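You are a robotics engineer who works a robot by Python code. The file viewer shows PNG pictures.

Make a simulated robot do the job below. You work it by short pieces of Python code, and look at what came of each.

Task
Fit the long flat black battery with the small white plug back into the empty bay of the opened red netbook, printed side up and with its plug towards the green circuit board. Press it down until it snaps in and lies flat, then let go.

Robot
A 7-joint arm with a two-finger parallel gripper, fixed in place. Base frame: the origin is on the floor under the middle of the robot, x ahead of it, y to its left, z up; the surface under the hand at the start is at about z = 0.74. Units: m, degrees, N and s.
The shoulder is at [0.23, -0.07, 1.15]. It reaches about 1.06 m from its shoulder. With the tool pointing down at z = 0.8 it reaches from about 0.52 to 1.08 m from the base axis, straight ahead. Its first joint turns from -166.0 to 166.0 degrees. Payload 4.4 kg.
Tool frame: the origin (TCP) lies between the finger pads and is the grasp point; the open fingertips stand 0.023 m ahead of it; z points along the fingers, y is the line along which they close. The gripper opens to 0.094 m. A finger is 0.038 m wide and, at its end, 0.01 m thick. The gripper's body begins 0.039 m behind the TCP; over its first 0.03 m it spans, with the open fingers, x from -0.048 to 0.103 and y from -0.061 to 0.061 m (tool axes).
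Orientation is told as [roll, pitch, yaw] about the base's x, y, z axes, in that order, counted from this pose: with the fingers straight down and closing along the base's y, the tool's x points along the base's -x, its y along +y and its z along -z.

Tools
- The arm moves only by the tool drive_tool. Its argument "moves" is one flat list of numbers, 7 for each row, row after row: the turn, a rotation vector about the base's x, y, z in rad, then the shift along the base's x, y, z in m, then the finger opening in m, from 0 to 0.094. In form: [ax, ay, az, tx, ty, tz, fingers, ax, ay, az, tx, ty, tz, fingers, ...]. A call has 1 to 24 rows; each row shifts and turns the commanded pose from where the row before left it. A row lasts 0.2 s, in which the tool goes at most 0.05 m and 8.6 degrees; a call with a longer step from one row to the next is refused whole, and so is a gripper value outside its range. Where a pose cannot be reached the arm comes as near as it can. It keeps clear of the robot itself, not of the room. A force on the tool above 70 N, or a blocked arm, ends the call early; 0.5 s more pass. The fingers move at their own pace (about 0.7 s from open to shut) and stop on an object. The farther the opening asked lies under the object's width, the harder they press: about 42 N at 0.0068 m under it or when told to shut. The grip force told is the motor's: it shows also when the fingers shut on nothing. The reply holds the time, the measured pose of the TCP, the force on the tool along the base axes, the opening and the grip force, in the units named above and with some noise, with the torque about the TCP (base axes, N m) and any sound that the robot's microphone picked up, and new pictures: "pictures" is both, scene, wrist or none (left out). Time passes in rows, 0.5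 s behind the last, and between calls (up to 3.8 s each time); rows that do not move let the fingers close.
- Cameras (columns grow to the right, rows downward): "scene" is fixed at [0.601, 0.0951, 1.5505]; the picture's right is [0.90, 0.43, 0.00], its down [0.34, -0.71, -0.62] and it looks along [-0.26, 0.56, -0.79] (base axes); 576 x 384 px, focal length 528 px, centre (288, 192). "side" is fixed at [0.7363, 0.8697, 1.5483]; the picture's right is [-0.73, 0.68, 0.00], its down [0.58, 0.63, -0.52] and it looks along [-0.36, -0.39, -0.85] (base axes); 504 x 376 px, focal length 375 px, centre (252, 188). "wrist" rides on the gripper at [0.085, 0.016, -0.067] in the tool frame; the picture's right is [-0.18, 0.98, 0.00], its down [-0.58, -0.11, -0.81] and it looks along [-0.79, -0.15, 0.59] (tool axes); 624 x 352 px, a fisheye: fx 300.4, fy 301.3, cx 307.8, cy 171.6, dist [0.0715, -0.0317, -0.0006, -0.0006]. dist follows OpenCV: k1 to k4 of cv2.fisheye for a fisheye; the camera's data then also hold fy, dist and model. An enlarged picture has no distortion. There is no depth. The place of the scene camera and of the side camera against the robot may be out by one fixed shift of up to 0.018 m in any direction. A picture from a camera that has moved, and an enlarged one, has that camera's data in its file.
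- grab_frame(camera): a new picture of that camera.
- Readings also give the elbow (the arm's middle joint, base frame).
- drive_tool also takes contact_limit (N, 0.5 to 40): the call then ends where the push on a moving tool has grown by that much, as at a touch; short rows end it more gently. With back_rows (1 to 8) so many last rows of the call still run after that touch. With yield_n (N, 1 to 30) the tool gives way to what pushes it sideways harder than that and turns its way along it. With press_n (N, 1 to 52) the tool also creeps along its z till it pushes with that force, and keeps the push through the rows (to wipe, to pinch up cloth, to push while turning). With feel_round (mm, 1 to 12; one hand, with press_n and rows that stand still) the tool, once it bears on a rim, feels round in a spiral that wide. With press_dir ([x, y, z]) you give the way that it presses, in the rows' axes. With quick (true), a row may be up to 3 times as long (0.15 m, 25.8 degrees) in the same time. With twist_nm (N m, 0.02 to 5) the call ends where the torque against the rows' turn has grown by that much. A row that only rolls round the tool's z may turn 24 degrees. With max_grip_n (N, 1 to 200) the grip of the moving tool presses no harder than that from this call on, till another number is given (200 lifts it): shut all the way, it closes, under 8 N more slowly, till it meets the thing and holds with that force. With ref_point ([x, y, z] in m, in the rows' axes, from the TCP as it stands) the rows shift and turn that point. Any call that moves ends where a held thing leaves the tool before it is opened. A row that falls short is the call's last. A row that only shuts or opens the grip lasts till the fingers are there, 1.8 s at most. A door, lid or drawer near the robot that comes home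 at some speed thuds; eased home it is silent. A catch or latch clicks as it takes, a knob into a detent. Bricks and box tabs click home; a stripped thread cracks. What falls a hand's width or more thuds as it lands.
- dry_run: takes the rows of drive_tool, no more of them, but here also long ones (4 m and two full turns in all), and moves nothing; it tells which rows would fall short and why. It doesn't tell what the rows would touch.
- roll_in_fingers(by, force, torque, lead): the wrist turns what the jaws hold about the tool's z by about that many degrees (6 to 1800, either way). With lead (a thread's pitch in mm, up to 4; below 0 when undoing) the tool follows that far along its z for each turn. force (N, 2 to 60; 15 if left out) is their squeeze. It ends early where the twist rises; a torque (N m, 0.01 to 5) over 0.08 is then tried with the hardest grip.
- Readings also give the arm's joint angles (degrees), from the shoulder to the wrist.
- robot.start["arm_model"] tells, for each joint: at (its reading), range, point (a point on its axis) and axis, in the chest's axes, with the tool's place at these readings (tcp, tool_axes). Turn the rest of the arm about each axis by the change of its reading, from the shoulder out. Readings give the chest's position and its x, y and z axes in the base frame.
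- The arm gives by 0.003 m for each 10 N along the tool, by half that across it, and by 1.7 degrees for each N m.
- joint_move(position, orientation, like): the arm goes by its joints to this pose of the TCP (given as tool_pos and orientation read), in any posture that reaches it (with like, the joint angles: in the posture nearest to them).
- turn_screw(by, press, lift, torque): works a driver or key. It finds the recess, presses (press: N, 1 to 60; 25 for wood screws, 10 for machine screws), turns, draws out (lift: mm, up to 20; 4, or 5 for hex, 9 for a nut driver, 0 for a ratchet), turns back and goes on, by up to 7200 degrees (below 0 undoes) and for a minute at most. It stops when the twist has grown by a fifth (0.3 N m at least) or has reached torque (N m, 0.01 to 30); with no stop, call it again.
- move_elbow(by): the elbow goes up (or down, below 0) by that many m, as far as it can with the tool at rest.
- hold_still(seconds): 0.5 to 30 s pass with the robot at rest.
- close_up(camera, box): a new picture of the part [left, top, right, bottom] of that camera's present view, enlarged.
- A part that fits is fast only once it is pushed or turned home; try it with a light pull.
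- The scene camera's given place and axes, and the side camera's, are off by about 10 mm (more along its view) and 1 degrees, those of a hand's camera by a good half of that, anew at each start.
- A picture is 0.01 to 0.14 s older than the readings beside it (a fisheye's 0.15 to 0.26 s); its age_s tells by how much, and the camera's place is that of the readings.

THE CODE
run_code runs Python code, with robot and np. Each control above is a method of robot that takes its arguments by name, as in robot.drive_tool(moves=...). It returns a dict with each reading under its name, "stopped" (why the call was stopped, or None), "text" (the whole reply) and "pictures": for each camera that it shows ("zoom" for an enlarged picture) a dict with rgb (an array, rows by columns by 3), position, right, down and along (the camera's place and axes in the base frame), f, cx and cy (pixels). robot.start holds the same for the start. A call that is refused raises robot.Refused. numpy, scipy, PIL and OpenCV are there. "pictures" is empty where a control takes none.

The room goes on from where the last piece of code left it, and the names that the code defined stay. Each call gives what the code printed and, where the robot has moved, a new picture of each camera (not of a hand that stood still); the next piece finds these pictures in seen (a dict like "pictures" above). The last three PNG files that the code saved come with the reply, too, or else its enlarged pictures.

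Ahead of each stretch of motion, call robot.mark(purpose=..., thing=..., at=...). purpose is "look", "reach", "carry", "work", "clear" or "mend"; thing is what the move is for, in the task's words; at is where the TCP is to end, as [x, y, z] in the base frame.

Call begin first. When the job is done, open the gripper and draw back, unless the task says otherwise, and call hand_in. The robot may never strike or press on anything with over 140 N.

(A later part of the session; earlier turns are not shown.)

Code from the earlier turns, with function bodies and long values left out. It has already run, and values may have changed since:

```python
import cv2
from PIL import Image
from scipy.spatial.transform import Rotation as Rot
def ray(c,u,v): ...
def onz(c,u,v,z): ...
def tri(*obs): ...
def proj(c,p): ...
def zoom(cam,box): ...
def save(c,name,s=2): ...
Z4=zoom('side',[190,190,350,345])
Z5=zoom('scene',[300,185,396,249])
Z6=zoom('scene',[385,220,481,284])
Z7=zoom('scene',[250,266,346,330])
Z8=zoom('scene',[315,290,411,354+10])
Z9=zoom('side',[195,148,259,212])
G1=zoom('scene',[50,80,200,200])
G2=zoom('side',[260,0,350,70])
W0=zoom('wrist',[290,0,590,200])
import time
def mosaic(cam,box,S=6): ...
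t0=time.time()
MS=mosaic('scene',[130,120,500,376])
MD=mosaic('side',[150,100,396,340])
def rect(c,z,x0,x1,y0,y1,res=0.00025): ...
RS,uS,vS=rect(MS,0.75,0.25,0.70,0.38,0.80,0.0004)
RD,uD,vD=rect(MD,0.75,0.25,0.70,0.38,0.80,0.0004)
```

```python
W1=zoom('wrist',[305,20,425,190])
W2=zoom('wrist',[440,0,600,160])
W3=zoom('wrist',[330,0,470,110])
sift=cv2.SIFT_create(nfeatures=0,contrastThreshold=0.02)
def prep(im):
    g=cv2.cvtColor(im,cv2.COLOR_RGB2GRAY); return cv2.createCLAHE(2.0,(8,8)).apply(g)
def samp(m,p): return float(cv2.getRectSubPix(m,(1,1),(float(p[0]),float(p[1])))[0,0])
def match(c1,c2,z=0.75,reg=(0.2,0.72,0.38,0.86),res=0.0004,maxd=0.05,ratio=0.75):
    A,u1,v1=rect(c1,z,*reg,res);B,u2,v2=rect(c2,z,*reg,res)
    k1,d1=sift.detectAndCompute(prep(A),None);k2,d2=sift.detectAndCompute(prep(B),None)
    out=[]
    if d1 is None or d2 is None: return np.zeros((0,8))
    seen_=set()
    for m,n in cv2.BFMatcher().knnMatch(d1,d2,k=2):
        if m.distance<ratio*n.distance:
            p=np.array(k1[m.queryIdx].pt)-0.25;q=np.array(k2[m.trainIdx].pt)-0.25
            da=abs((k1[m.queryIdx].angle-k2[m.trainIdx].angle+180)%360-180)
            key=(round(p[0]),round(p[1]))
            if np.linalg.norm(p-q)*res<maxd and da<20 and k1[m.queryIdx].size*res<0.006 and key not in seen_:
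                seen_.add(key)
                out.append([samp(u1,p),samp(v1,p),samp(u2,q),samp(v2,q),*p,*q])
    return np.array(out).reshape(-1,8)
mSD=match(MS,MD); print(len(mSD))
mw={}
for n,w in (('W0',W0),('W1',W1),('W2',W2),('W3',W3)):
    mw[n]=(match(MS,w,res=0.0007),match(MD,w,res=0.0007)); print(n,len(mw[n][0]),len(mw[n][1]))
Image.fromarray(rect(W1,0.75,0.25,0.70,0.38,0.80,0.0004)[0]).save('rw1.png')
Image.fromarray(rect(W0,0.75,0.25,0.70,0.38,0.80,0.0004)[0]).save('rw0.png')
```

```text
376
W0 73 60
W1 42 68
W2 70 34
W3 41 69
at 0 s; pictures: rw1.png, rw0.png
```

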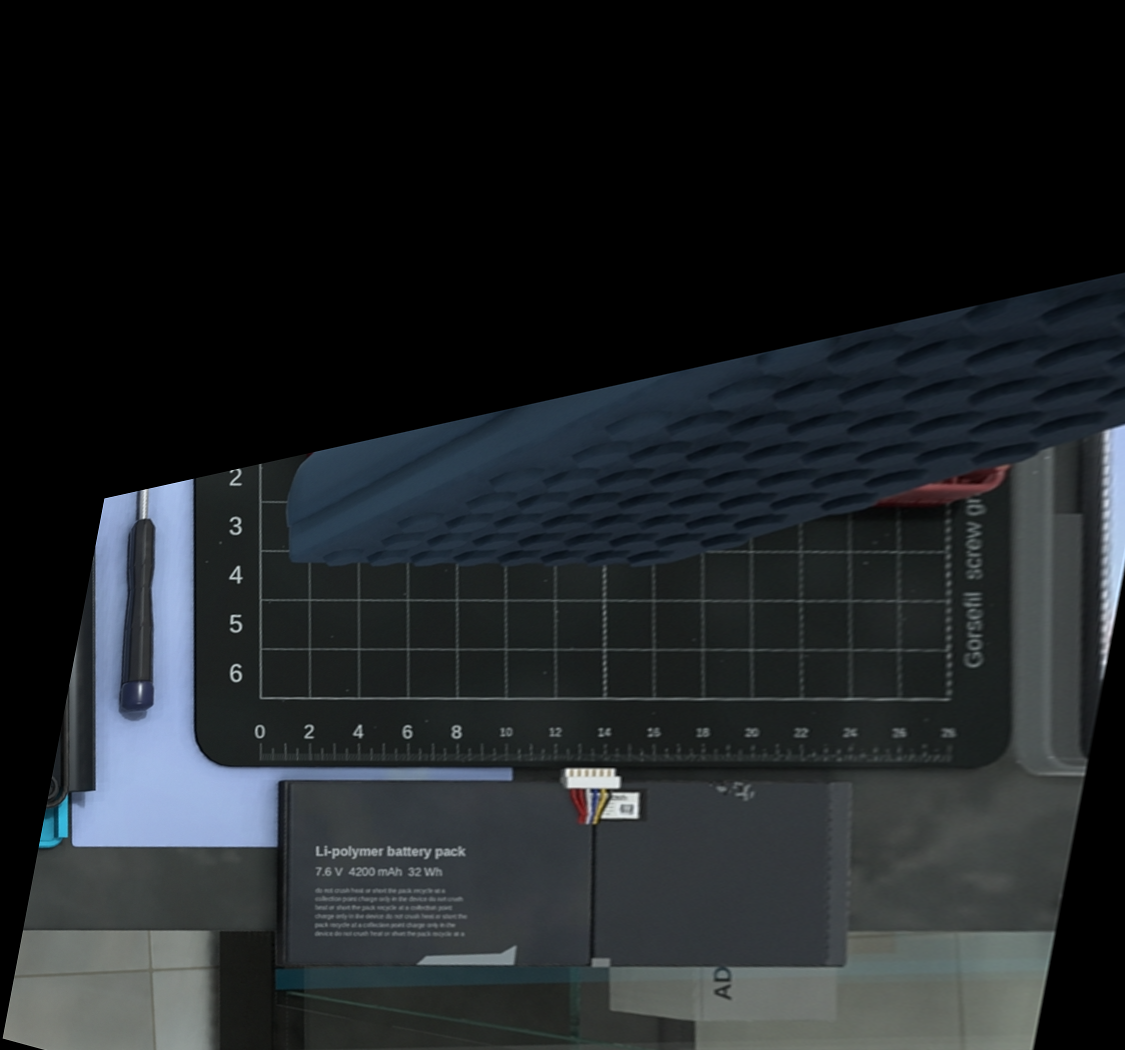

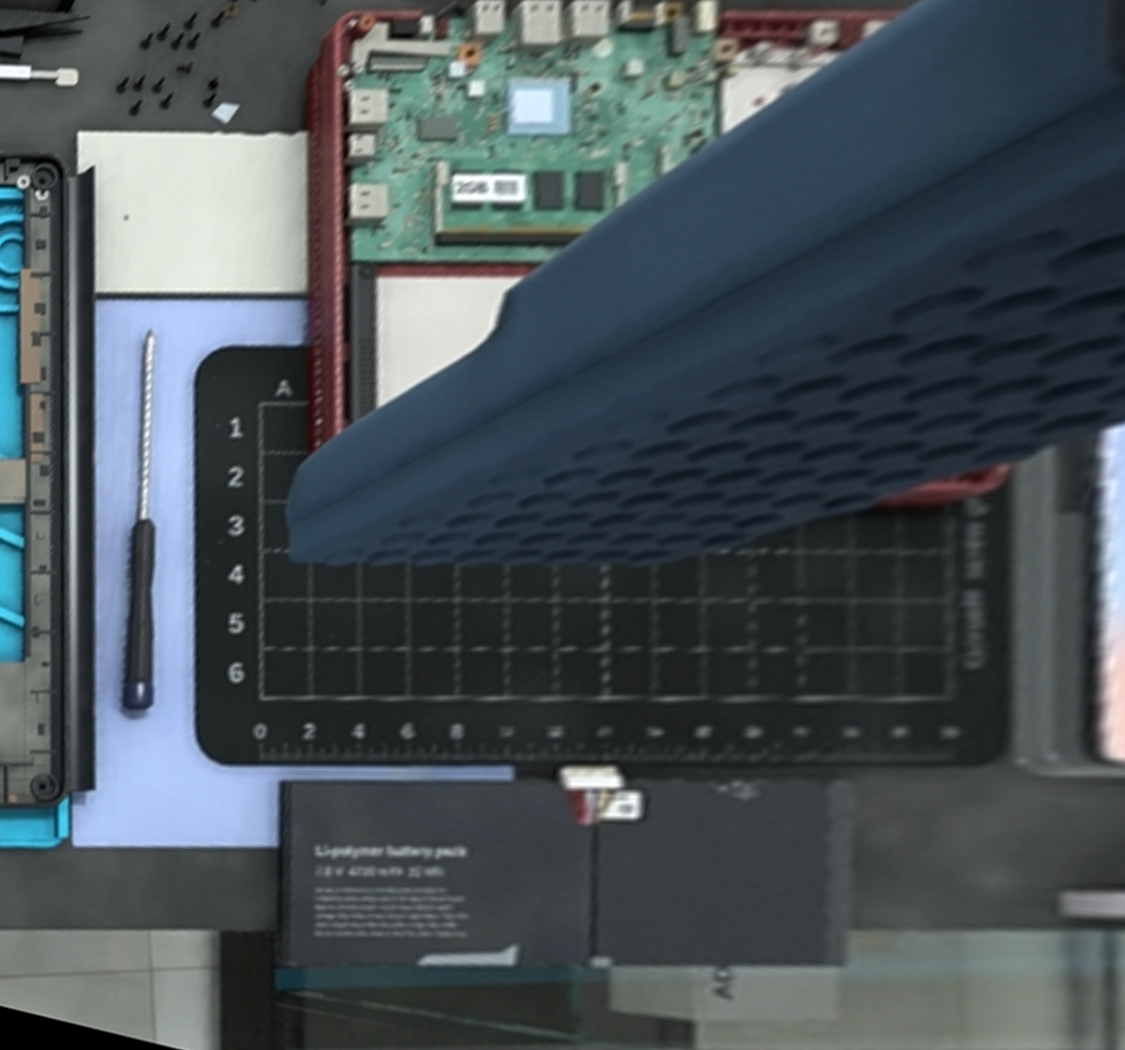

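```python
from scipy.optimize import least_squares
R0=np.diag([-1.,1,-1])
def toolR(o): return Rot.from_euler('xyz',o,degrees=True).as_matrix()@R0
def cross_refine(g,p,h=14):
    p=np.array(p,float)
    for it in range(3):
        P=cv2.getRectSubPix(g,(2*h+1,2*h+1),(float(p[0]),float(p[1]))).astype(float)
        idx=np.r_[0:h-4,h+5:2*h+1]
        d=[]
        for prof in (P[idx,:].mean(0),P[:,idx].mean(1)):
            prof=prof-np.median(prof); k=np.argmax(prof[h-6:h+7])+h-6
            if prof[k]<8: return None
            w=np.clip(prof[k-3:k+4]-0.2*prof[k],0,None); d.append((w*np.arange(k-3,k+4)).sum()/w.sum()-h)
        p+=d
    return p
def grid_obs(c,p00,p14,p0top,cells,z=0.75,reg=(0.25,0.70,0.38,0.80),res=0.0004):
    A,u,v=rect(c,z,*reg,res); g=cv2.cvtColor(A,cv2.COLOR_RGB2GRAY).astype(np.float32)
    p00,p14,p0top=map(lambda a:np.array(a,float),(p00,p14,p0top))
    out=[]
    for i,j in cells:
        p0=p00+(p14-p00)*i/14+(p0top-p00)*j/6
        p=cross_refine(g,p0)
        if p is not None and np.linalg.norm(p-p0)<4: out.append([i*0.02,j*0.02,samp(u,p),samp(v,p)])
    return np.array(out)
cells=[(i,j) for i in range(15) for j in range(4)]+[(0,4),(0,5),(0,6)]
gS=grid_obs(MS,(338,689),(1029,690),(341,391),cells)
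gD=grid_obs(MD,(277,715),(967,713),(279,419),cells)
gW=grid_obs(W1,(260,698),(948,698),(261,404),[(i,j) for i in range(13) for j in range(3)])
print(len(gS),len(gD),len(gW))
T0=(np.array(robot.start['tool_pos']),toolR(robot.start['orientation']))
for p,n in ((MS,'scene'),(MD,'side'),(G1,'scene'),(G2,'side'),(W0,'wrist'),(W1,'wrist'),(W2,'wrist'),(W3,'wrist')):
    p['cam']=n;p['T']=T0;p['ti']=0
WR=dict(robot.start['pictures']['wrist']);WR.update(cam='wrist',T=T0,ti=0)
CI={'scene':0,'side':6,'wrist':12}
def corr(c,x):
    i=CI[c['cam']];d=dict(c);dp=x[i:i+3];dr=x[i+3:i+6]
    A=np.array([c['right'],c['down'],c['along']]).T
    U,_,Vt=np.linalg.svd(A);A=U@Vt
    pos=np.array(c['position'])+A@dp
    A=A@Rot.from_rotvec(dr).as_matrix()
    d['position']=pos;d['right'],d['down'],d['along']=A.T
    return d
def rays(c,uv):
    uv=np.atleast_2d(uv).astype(float)
    if c.get('model')=='fisheye':
        K=np.array([[c['f'],0,c['cx']],[0,c['fy'],c['cy']],[0,0,1]])
        xy=cv2.fisheye.undistortPoints(uv[None],K,np.array(c['dist'],float).reshape(4,1))[0]
    else: xy=(uv-[c['cx'],c['cy']])/c['f']
    d=c['along']+xy[:,:1]*c['right']+xy[:,1:]*c['down']
    return d/np.linalg.norm(d,axis=1)[:,None]
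def gap(c1,c2,m):
    d1=rays(c1,m[:,:2]);d2=rays(c2,m[:,2:4]);n=np.cross(d1,d2);n/=np.linalg.norm(n,axis=1)[:,None]
    return n@(c2['position']-c1['position'])
def off(c,uv,P):
    d=rays(c,uv);q=np.atleast_2d(P)-c['position'];e=q-d*(q*d).sum(1)[:,None]
    return np.stack([e@c['right'],e@c['down']],1).ravel()
pairs=[(MS,MD,mSD)]+[(a_,w,mw[n][k]) for n,w in (('W1',W1),('W2',W2),('W3',W3)) for k,a_ in enumerate((MS,MD))]
grids=[(MS,gS),(MD,gD),(W1,gW)]
# gripper features, tool frame (tool x = -base x)
def gp(kind,sx,sy,g,w):
    a_,b_,c_,z0,d_,e_,z1=g
    if kind=='a': return np.array([sx*c_,sy*a_,z0])
    if kind=='b': return np.array([sx*c_,sy*b_,z0])
    if kind=='m': return np.array([sx*d_,sy*(w/2+e_),z1])
    if kind=='t': return np.array([sx*0.019,sy*w/2,0.023])
gobs=[(G1,'b',-1,-1,482/2,423/2),(G1,'a',-1,-1,540/2,360/2),(G1,'b',-1,1,727/2,161/2),(G1,'m',1,-1,277/2,498/2),(G1,'m',-1,-1,358/2,533/2),
(G2,'b',-1,-1,240/2,51/2),(G2,'a',-1,1,475/2,199/2),(G2,'b',-1,1,546/2,245/2),(G2,'m',-1,1,688/2,340/2),(G2,'m',1,1,760/2,293/2),
(WR,'b',1,-1,131.5,273),(WR,'a',1,-1,190.5,275.5),(W0,'a',1,1,273/2,1193/2),(W0,'b',1,1,539/2,1177/2),
(G1,'t',-1,-1,524/2,680/2),(G2,'t',-1,-1,218/2,338/2),(G2,'t',1,-1,341/2,262/2),(G2,'t',-1,1,560/2,570/2)]
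Wd={0:0.0943}
def resid(x,parts=False):
    r={}
    r['prior']=np.r_[x[0:3]/[.012,.012,.018],x[3:6]/.017,x[6:9]/[.012,.012,.018],x[9:12]/.017,x[12:15]/.005,x[15:18]/.01,(x[22]-1)/0.003]
    r['pairs']=np.concatenate([gap(corr(a_,x),corr(b_,x),m)/0.0003 for a_,b_,m in pairs])
    gx,gy,gz,gyaw,gs=x[18:23];cs,sn=np.cos(gyaw),np.sin(gyaw)
    r['grid']=np.concatenate([off(corr(c_,x),g[:,2:],np.stack([gx+gs*(cs*g[:,0]-sn*g[:,1]),gy+gs*(sn*g[:,0]+cs*g[:,1]),np.full(len(g),gz)],1))/0.00015 for c_,g in grids])
    r['grip']=np.concatenate([off(corr(c_,x),[u,v],c_['T'][0]+c_['T'][1]@gp(k,sx,sy,x[23:30],Wd[c_['ti']]))/(0.001 if k=='t' else 0.0003) for c_,k,sx,sy,u,v in gobs])
    return r if parts else np.concatenate(list(r.values()))
x0=np.r_[np.zeros(18),0.36,0.52,0.742,0,1, 0.025,0.04,0.02,-0.04,0.011,0.015,-0.03]
s=least_squares(resid,x0,loss='soft_l1',x_scale=0.01); s=least_squares(resid,s.x,loss='cauchy',x_scale=0.01)
X=s.x;print(X[:18].reshape(3,6));print(X[18:23],X[23:])
for k,v in resid(X,True).items(): print(k,np.median(abs(v)),len(v))
print(resid(X,True)['grip'].reshape(-1,2))
print(np.sqrt(np.diag(np.linalg.inv(s.jac.T@s.jac)))[18:23])
```

```text
63 63 39
[[-0.2336 -0.0538  0.7188  0.0001  0.0007  0.0007]
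 [ 0.1129 -0.3147  0.8155  0.5271 -0.5213 -0.1435]
 [ 0.0019 -0.0267  0.1268 -0.      0.     -0.    ]]
[0.1817 0.435  1.0188 0.1341 0.    ] [ 0.      0.     -0.      0.0284 -0.     -0.0471  0.0284]
prior 8.440839050385613 19
pairs 6.234385690256228e-05 700
grid 5.9852230844727206e-05 330
grip 0.0033370917679963995 36
[[  0.0044   0.0008]
 [  0.0037   0.0016]
 [  0.0082  -0.0034]
 [  0.0026   0.0038]
 [  0.0026   0.0038]
 [ -0.0019   0.0026]
 [  0.0011   0.0022]
 [  0.0008   0.0024]
 [ -0.0028  -0.0027]
 [ -0.0029  -0.0028]
 [  0.0113   0.0043]
 [  0.0094   0.0033]
 [  0.0089   0.0014]
 [  0.0025   0.002 ]
 [-13.1853  36.3128]
 [-33.457    0.165 ]
 [  0.0251  -6.525 ]
 [  0.1187  -0.013 ]]
[  0.0002   0.0001   0.0016 253.4773   0.0003]
at 0 s; pictures: none, as the robot has not moved
```

```python
def gap(c1,c2,m):
    d1=rays(c1,m[:,:2]);d2=rays(c2,m[:,2:4]);n=np.cross(d1,d2);nn=np.linalg.norm(n,axis=1);n/=nn[:,None]
    t=c2['position']-c1['position']
    s1=(np.cross(t,d2)*n).sum(1)/nn; s2=(np.cross(t,d1)*n).sum(1)/nn
    return (n@t)/np.hypot(s1,s2)
def off(c,uv,P):
    d=rays(c,uv);q=np.atleast_2d(P)-c['position'];q=q/np.linalg.norm(q,axis=1)[:,None];e=q-d
    return np.stack([e@c['right'],e@c['down']],1).ravel()
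def resid(x,parts=False):
    r={}
    r['prior']=np.r_[x[0:3]/[.012,.012,.018],x[3:6]/.017,x[6:9]/[.012,.012,.018],x[9:12]/.017,x[12:15]/.005,x[15:18]/.01,(x[22]-1)/0.003]
    r['pairs']=np.concatenate([gap(corr(a_,x),corr(b_,x),m)/0.0003 for a_,b_,m in pairs])
    gx,gy,gz,gyaw,gs=x[18:23];cs,sn=np.cos(gyaw),np.sin(gyaw)
    r['grid']=np.concatenate([off(corr(c_,x),g[:,2:],np.stack([gx+gs*(cs*g[:,0]-sn*g[:,1]),gy+gs*(sn*g[:,0]+cs*g[:,1]),np.full(len(g),gz)],1))/0.0002 for c_,g in grids])
    r['grip']=np.concatenate([off(corr(c_,x),[u,v],c_['T'][0]+c_['T'][1]@gp(k,sx,sy,x[23:30],Wd[c_['ti']]))/(0.0015 if k=='t' else (0.003 if c_['cam']=='wrist' else 0.0005)) for c_,k,sx,sy,u,v in gobs])
    return r if parts else np.concatenate(list(r.values()))
def solve(x0):
    s=least_squares(resid,x0,loss='soft_l1',x_scale=0.01); s=least_squares(resid,s.x,loss='cauchy',f_scale=2,x_scale=0.01)
    X=s.x;print(X[:18].reshape(3,6));print(X[18:23],X[23:])
    for k,v in resid(X,True).items(): print(k,np.median(abs(v)),len(v))
    print(resid(X,True)['grip'].reshape(-1,2).round(1).tolist())
    print(np.sqrt(np.diag(np.linalg.inv(s.jac.T@s.jac)))[18:23])
    return X
X=solve(x0)
```

```text
[[ 0.0059 -0.0084  0.0029 -0.0007 -0.0302  0.0033]
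 [ 0.0065  0.0006 -0.0115 -0.0109  0.0038 -0.0027]
 [ 0.002  -0.0012  0.001   0.0012  0.0063  0.0019]]
[0.3585 0.5271 0.7428 0.0022 0.9992] [ 0.0215  0.0393  0.0265 -0.0481  0.0099  0.0153 -0.0327]
prior 0.23038323175118028 19
pairs 0.22711781146604326 700
grid 0.15593939495867742 330
grip 0.2007441162719814 36
[[-0.2, -0.2], [0.1, 0.2], [0.2, -0.0], [-0.2, 0.6], [0.4, -0.3], [0.5, 0.4], [0.0, 0.4], [0.1, 0.1], [0.1, -0.3], [-0.1, -0.1], [-0.2, 0.3], [-0.1, -0.2], [-0.2, 0.3], [0.0, -0.0], [0.9, -0.8], [-0.1, 0.5], [0.8, 0.1], [-0.9, -0.2]]
[0.0006 0.0006 0.0013 0.0029 0.003 ]
at 0 s; pictures: none, as the robot has not moved
```

```python
cS,cD=corr(MS,X),corr(MD,X)
def tris(c1,c2,m):
    return np.array([tri((c1,*r[:2]),(c2,*r[2:4]))[0] for r in m])
ok=abs(gap(cS,cD,mSD))<0.0004
P=tris(cS,cD,mSD[ok])
A,_,_=rect(cD,0.757,0.35,0.66,0.40,0.79,0.00025)
A=np.ascontiguousarray(A)
for p in P:
    q=(int((p[0]-0.35)/0.00025),int((0.79-p[1])/0.00025))
    cv2.circle(A,q,2,(255,0,255),-1);cv2.putText(A,'%.1f'%(p[2]*1000-700),q,0,0.4,(255,0,0) if A[min(max(q[1],0),A.shape[0]-1),min(max(q[0]+5,0),A.shape[1]-1)].mean()>110 else (255,255,0),1)
Image.fromarray(A).save('h.png')
```

```text
at 0 s; pictures: h.png
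```

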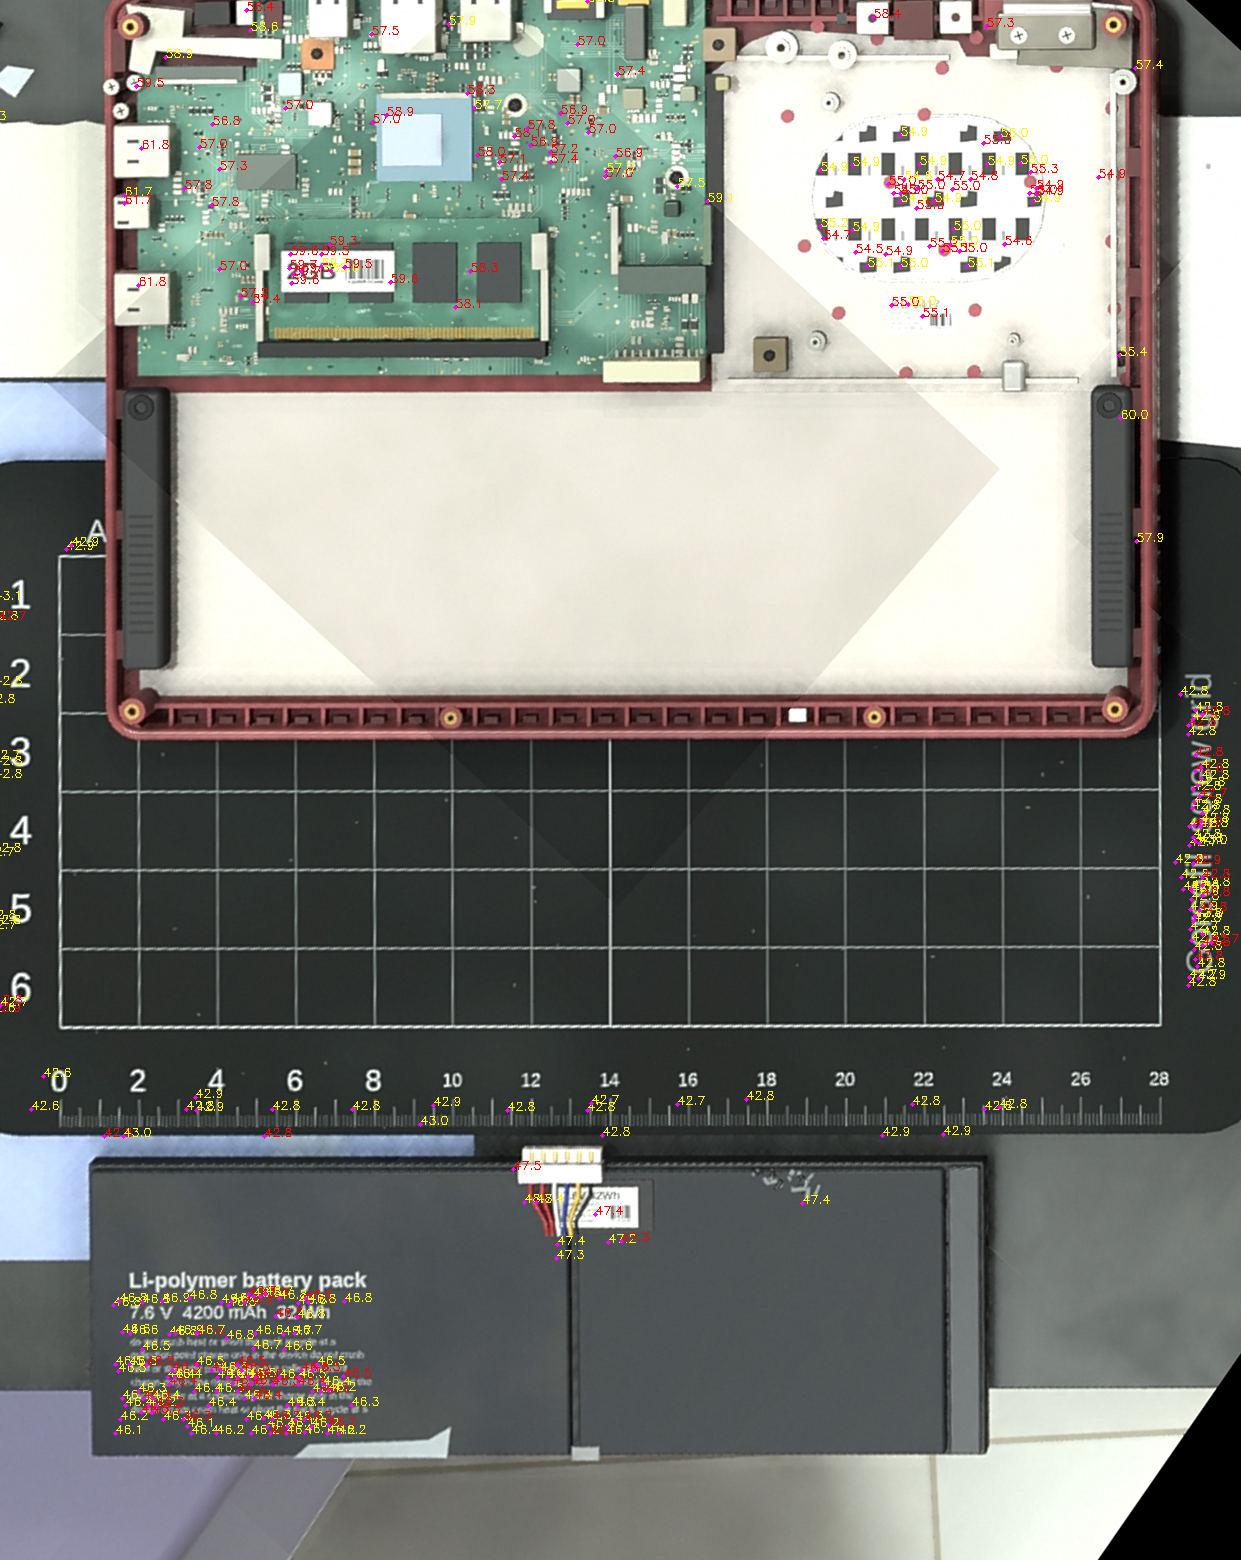

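```python
def view(cs,z,reg,res,name,step=0.005,vertical=True):
    ims=[]
    for c in cs:
        A=np.ascontiguousarray(rect(c,z,*reg,res)[0])
        for x in np.arange(np.ceil(reg[0]/step)*step,reg[1],step):
            u=int(round((x-reg[0])/res));cv2.line(A,(u,0),(u,8),(255,0,255),1);cv2.line(A,(u,A.shape[0]-8),(u,A.shape[0]),(255,0,255),1)
            if round(x/step)%2==0: cv2.putText(A,'%d'%round(x*1000),(u-12,20),0,0.4,(255,0,255),1)
        for y in np.arange(np.ceil(reg[2]/step)*step,reg[3],step):
            v=int(round((reg[3]-y)/res));cv2.line(A,(0,v),(8,v),(255,0,255),1);cv2.line(A,(A.shape[1]-8,v),(A.shape[1],v),(255,0,255),1)
            if round(y/step)%2==0: cv2.putText(A,'%d'%round(y*1000),(10,v+4),0,0.4,(255,0,255),1)
        ims.append(A)
    Image.fromarray(np.concatenate(ims,0 if vertical else 1)).save(name)
view([cS,cD],0.758,(0.37,0.45,0.60,0.71),0.000125,'a.png',vertical=False)
view([cS,cD],0.758,(0.565,0.645,0.60,0.71),0.000125,'b.png',vertical=False)
view([cS,cD],0.758,(0.46,0.54,0.60,0.71),0.000125,'c.png',vertical=False)
```

```text
at 0 s; pictures: a.png, b.png, c.png
```

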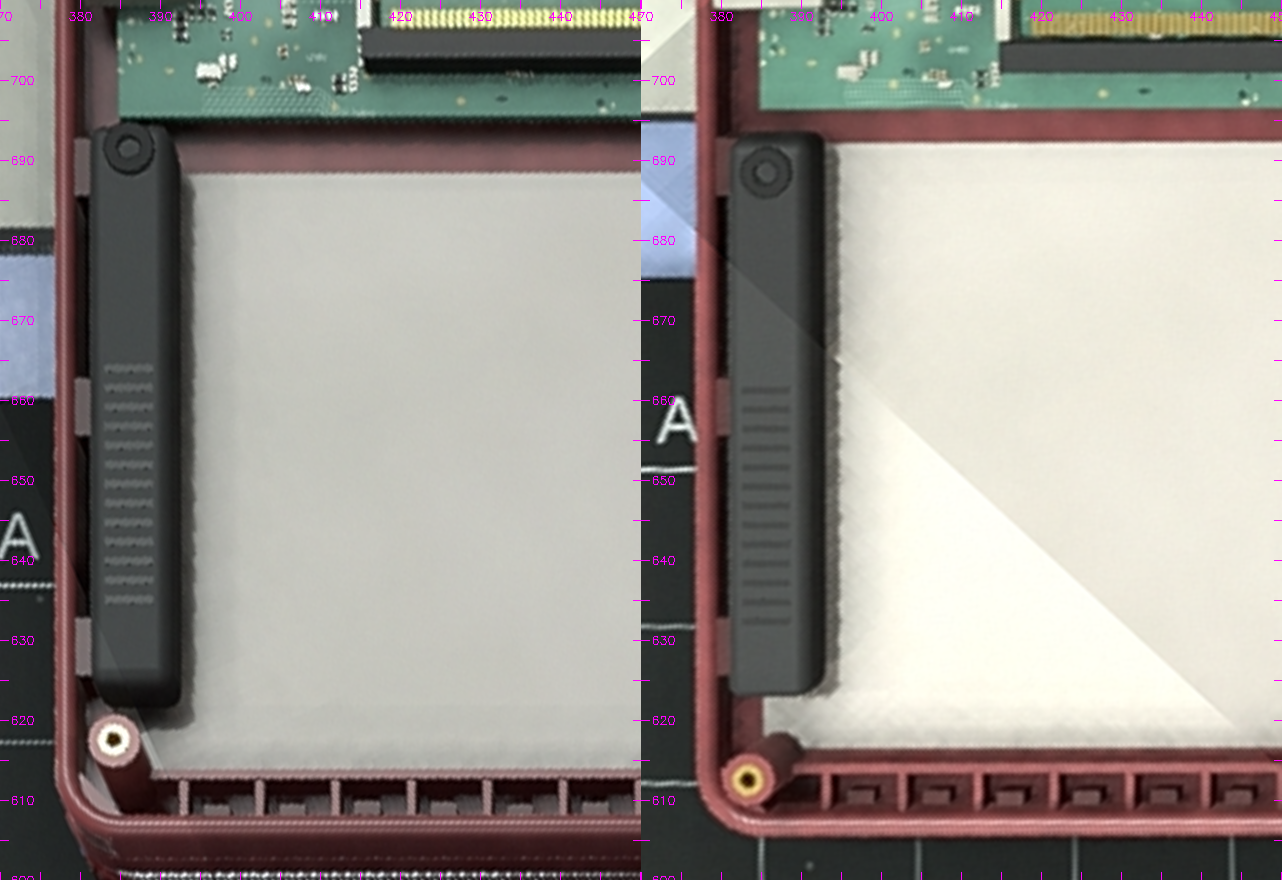

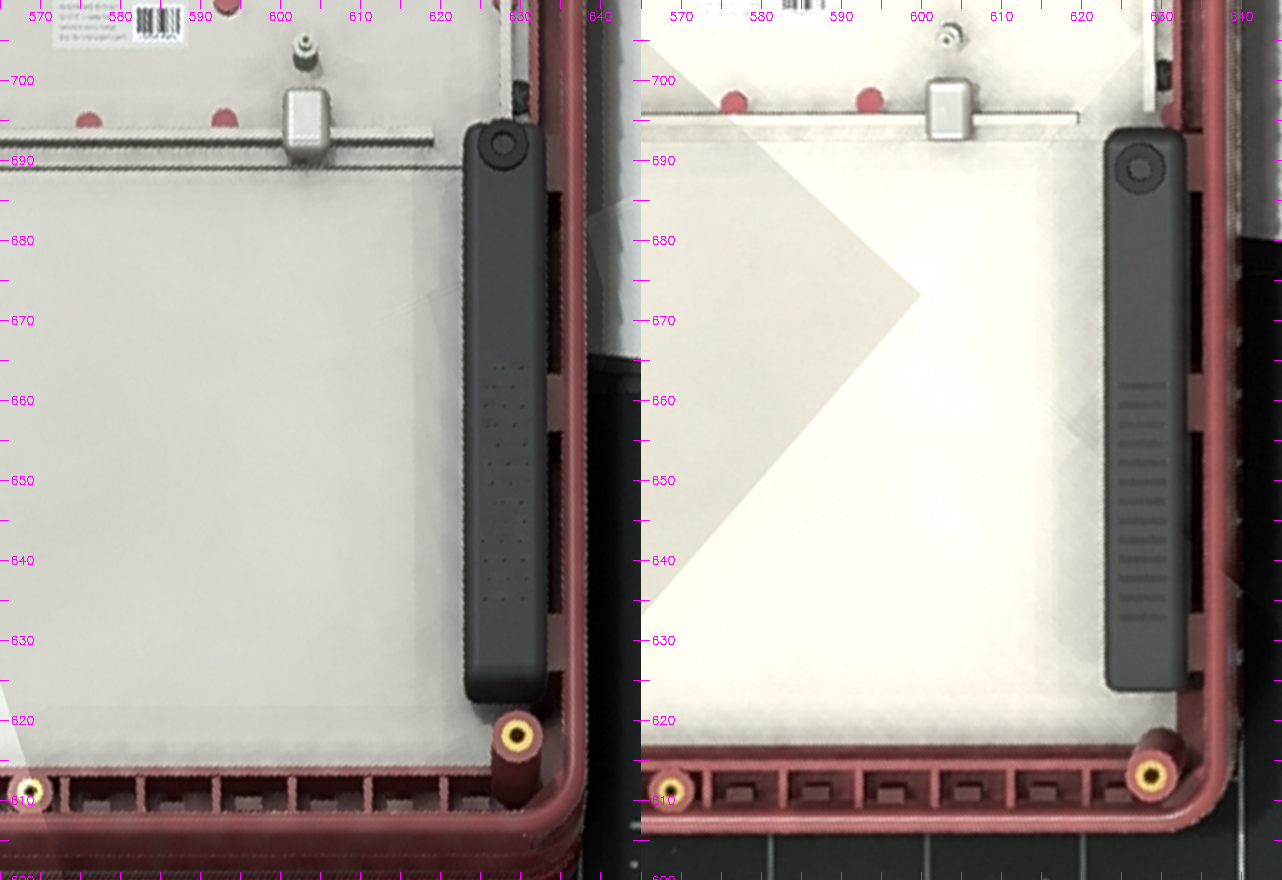

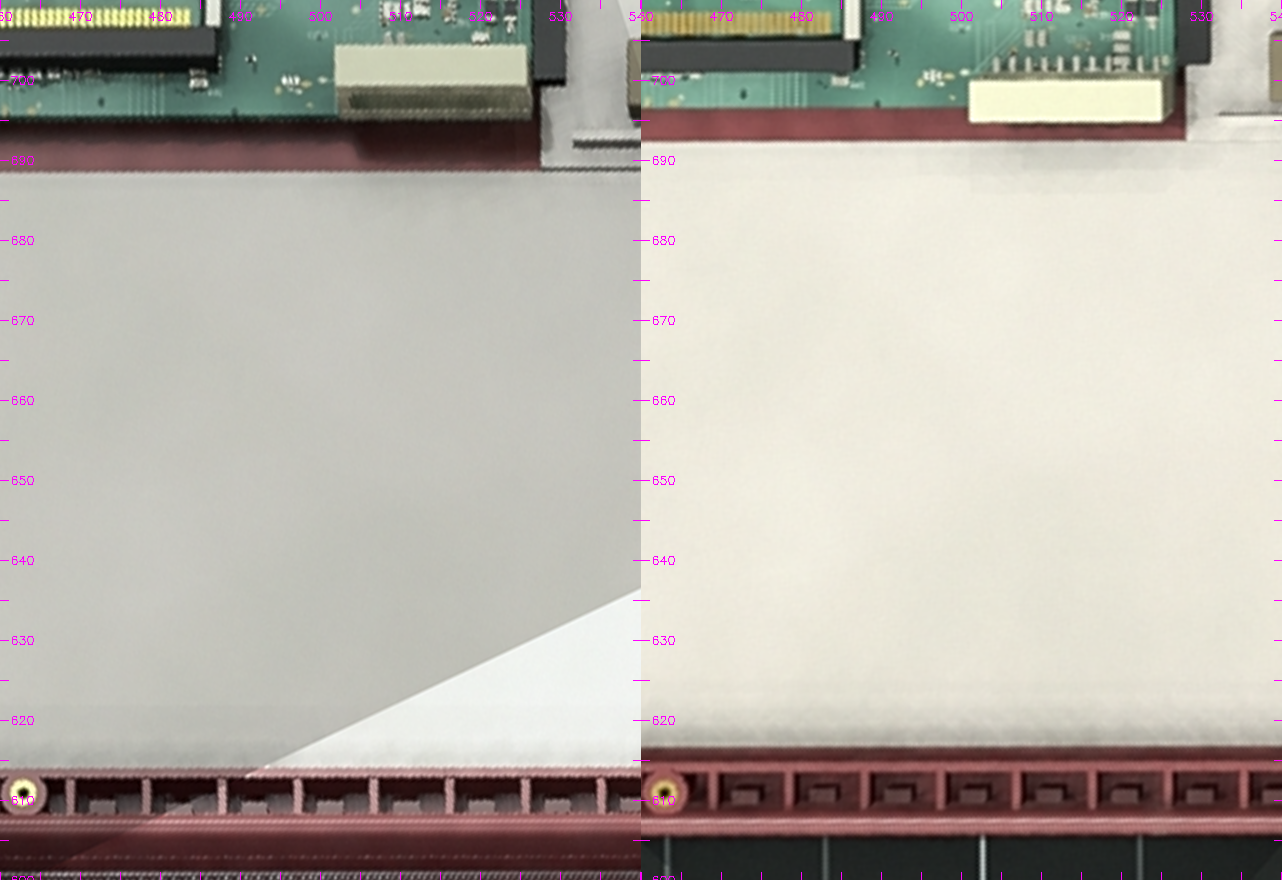

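```python
view([cS,cD],0.7468,(0.36,0.44,0.41,0.51),0.000125,'a.png',vertical=False)
view([cS,cD],0.7468,(0.53,0.61,0.41,0.51),0.000125,'b.png',vertical=False)
view([cS,cD],0.7468,(0.46,0.54,0.41,0.51),0.000125,'c.png',vertical=False)
Pb=P[(P[:,1]<0.495)&(P[:,1]>0.42)&(P[:,0]>0.37)&(P[:,0]<0.6)&(abs(P[:,2]-0.7468)<0.001)]
co=np.linalg.lstsq(np.c_[Pb[:,0]-0.48,Pb[:,1]-0.458,np.ones(len(Pb))],Pb[:,2],rcond=None)[0];print(co,len(Pb))
s0=dict(robot.start['pictures']['scene'],cam='scene');d0=dict(robot.start['pictures']['side'],cam='side')
s0,d0=corr(s0,X),corr(d0,X)
print('socket holes',tri((s0,515,311),(d0,122,240)),tri((s0,549,325),(d0,102,254)))
print('tray',tri((s0,542,172),(d0,184,298)))
```

```text
[0.001  0.0197 0.7468] 111
socket holes (array([0.7228, 0.5078, 0.8974]), [0.001115191370386615, 0.0011151913703867152]) (array([0.7658, 0.5067, 0.8976]), [0.000609499407931368, 0.0006094994079313551])
tray (array([0.7033, 0.6967, 0.969 ]), [0.004191744631339938, 0.0041917446313403245])
at 0 s; pictures: a.png, b.png, c.png
```

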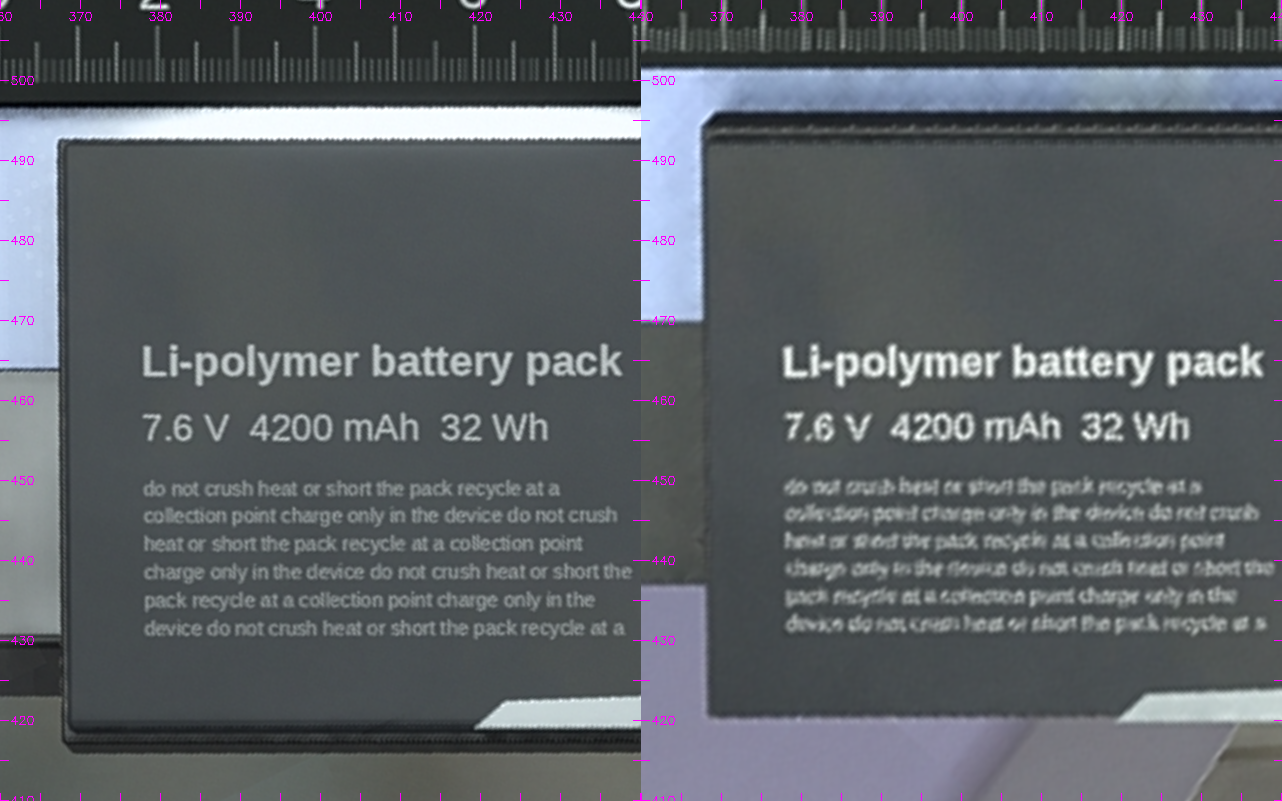

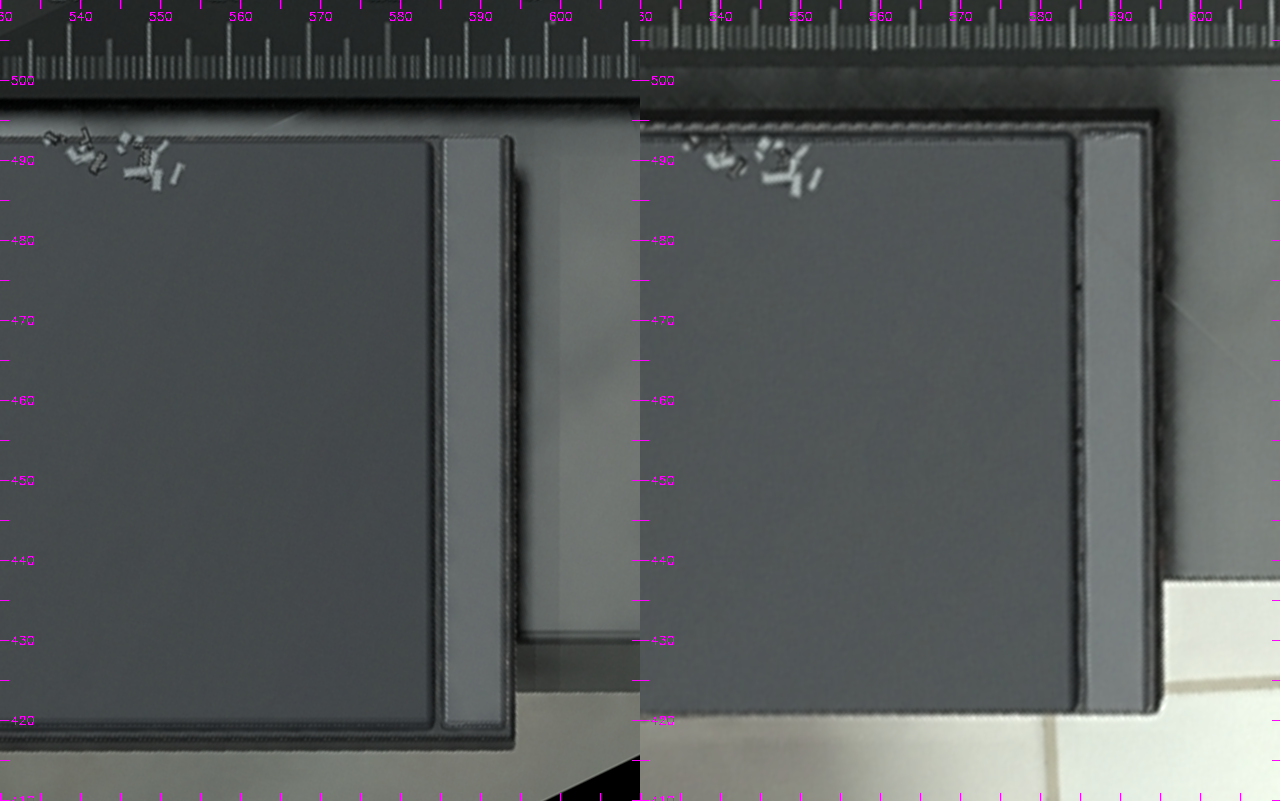

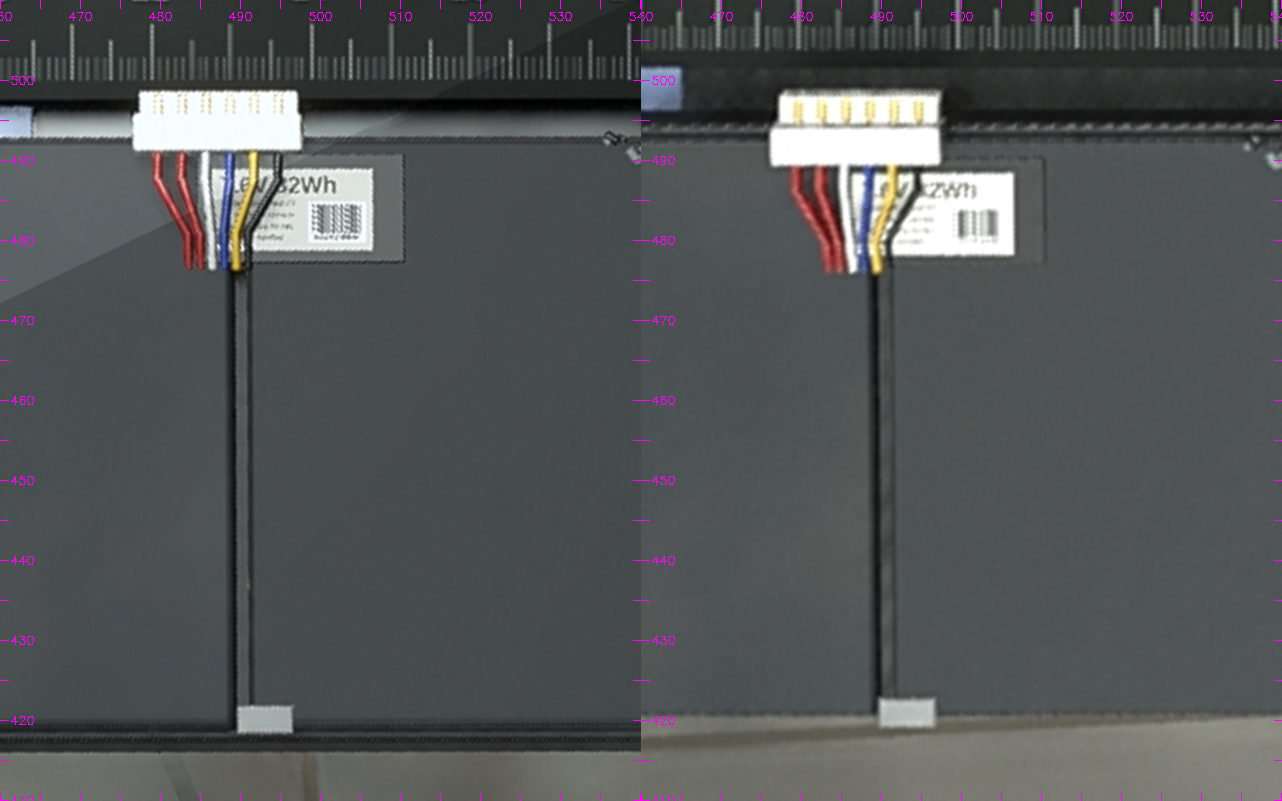

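```python
last=robot.start
def pose(r=None):
    r=r or last; return np.array(r['tool_pos']),np.array(r['orientation'])
def rows_to(p,o=None,w=None,n=None,via=None,w0=None,frm=None,vmax=0.04):
    p0,o0=frm if frm is not None else pose()
    p=np.array(p,float)
    rv=np.zeros(3) if o is None else (Rot.from_euler('xyz',o,degrees=True)*Rot.from_euler('xyz',o0,degrees=True).inv()).as_rotvec()
    ctrl=[p0]+[np.array(v,float) for v in (via or [])]+[p]
    def bez(t):
        c=np.array(ctrl)
        while len(c)>1: c=c[:-1]*(1-t)+c[1:]*t
        return c[0]
    ts=np.linspace(0,1,400);pts=np.array([bez(t) for t in ts]);L=np.r_[0,np.cumsum(np.linalg.norm(np.diff(pts,axis=0),axis=1))]
    n=n or max(2,int(np.ceil(L[-1]*1.5/vmax)))
    u=np.linspace(0,1,n+1);s=3*u**2-2*u**3
    Q=np.stack([np.interp(s*L[-1],L,pts[:,k]) for k in range(3)],1) if L[-1]>0 else np.tile(p0,(n+1,1))
    return [[*(rv*(s[i+1]-s[i])),*(Q[i+1]-Q[i]),w] for i in range(n)]
def flat(rows): return [float(v) for r in rows for v in r]
def drive(rows,**k):
    global last
    last=robot.drive_tool(moves=flat(rows),**k); print(last['text']); return last
rows=rows_to([0.521,0.4561,0.790],[1.1,0,0.13],0.086,via=[[0.50,0.456,0.95]])
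print(len(rows))
print(robot.dry_run(moves=flat(rows+[[0,0,0,0,0,-0.024,0.086],[0,0,0,0.026,0.197,0.04,0.086],[0,0,0,0,0,-0.03,0.086]]))['text'])
```

```text
17
every row is in reach
at 0 s; pictures: scene, wrist, side
```

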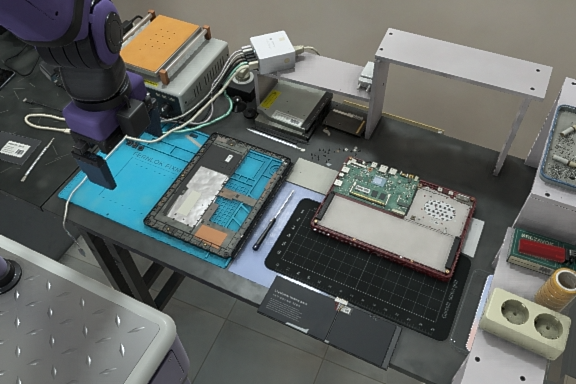

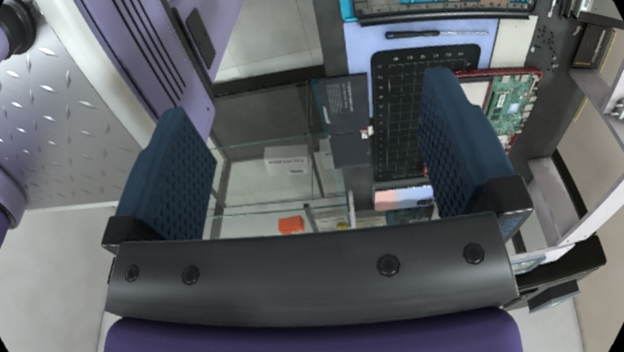

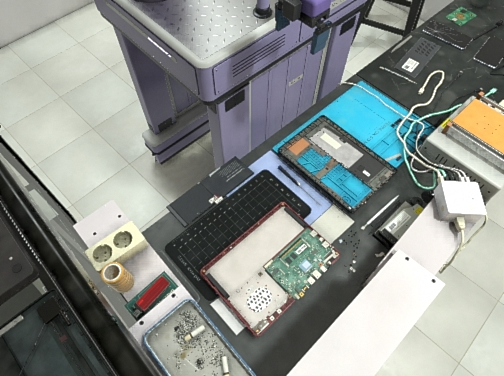

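```python
robot.mark(purpose='reach',thing='long flat black battery',at=[0.521,0.4561,0.7667])
r1=drive(rows)
```

```text
t: 4.4
tool_pos: [0.52, 0.454, 0.7903]
orientation: [1.0, 0.0, 0.0]
wrist_force: [-0.4, 0.7, -0.3]
ft_torque: [0.03, 0.0, -0.02]
grip_width: 0.0859
grasp_force: 0.0
joint angles: [-53.6, 60.3, 9.7, 101.7, -25.0, 19.0, 82.0]
elbow: [0.4747, 0.275, 1.3439]
joints allow a turn about the tool's z of: [170.0, -290.0]
chest position: [0.2319, 0.0019, 1.1495]
chest axes: [[1.0, 0.0, -0.0012], [0.0, 1.0, -0.0008], [0.0012, 0.0008, 1.0]]
at 4 s; pictures: scene, wrist, side
```

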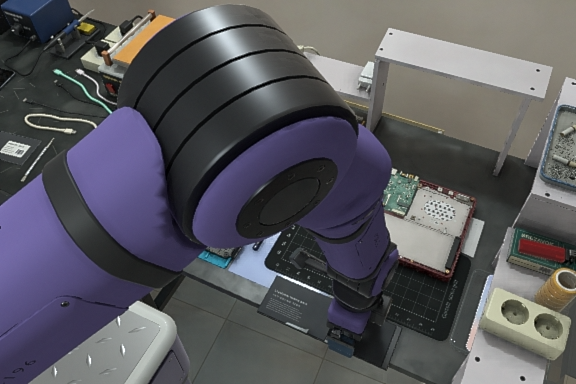

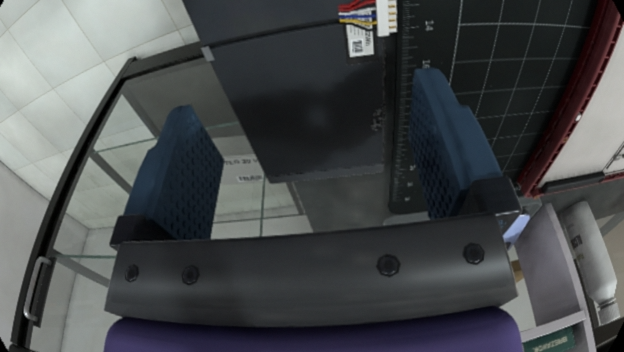

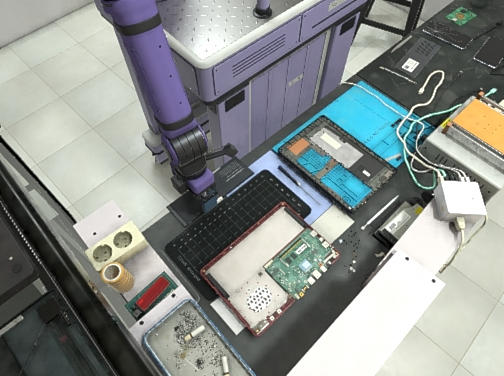

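```python
T1=(np.array(last['tool_pos']),toolR(last['orientation']));Wd[1]=0.0859
def tag(p,cam,T,ti): p.update(cam=cam,T=T,ti=ti);return p
H1=tag(zoom('scene',[305,296,401,360]),'scene',T1,1)
H2=tag(zoom('side',[165,160,249,222.67]),'side',T1,1)
H3=tag(zoom('wrist',[300,0,520,200]),'wrist',T1,1)
for c,n in ((H1,'a.png'),(H2,'b.png'),(H3,'c.png')):
    im=np.ascontiguousarray(cv2.resize(c['rgb'],None,fx=2,fy=2,interpolation=cv2.INTER_CUBIC))
    cc=corr(c,X)
    for k in 'abmt':
        for sx in (-1,1):
            for sy in (-1,1):
                u,v=proj(cc,T1[0]+T1[1]@gp(k,sx,sy,X[23:30],Wd[1]))*2
                cv2.circle(im,(int(u),int(v)),3,(255,0,0) if k=='t' else (255,255,0),1)
    Image.fromarray(im).save(n)
```

```text
at 4 s; pictures: a.png, b.png, c.png
```

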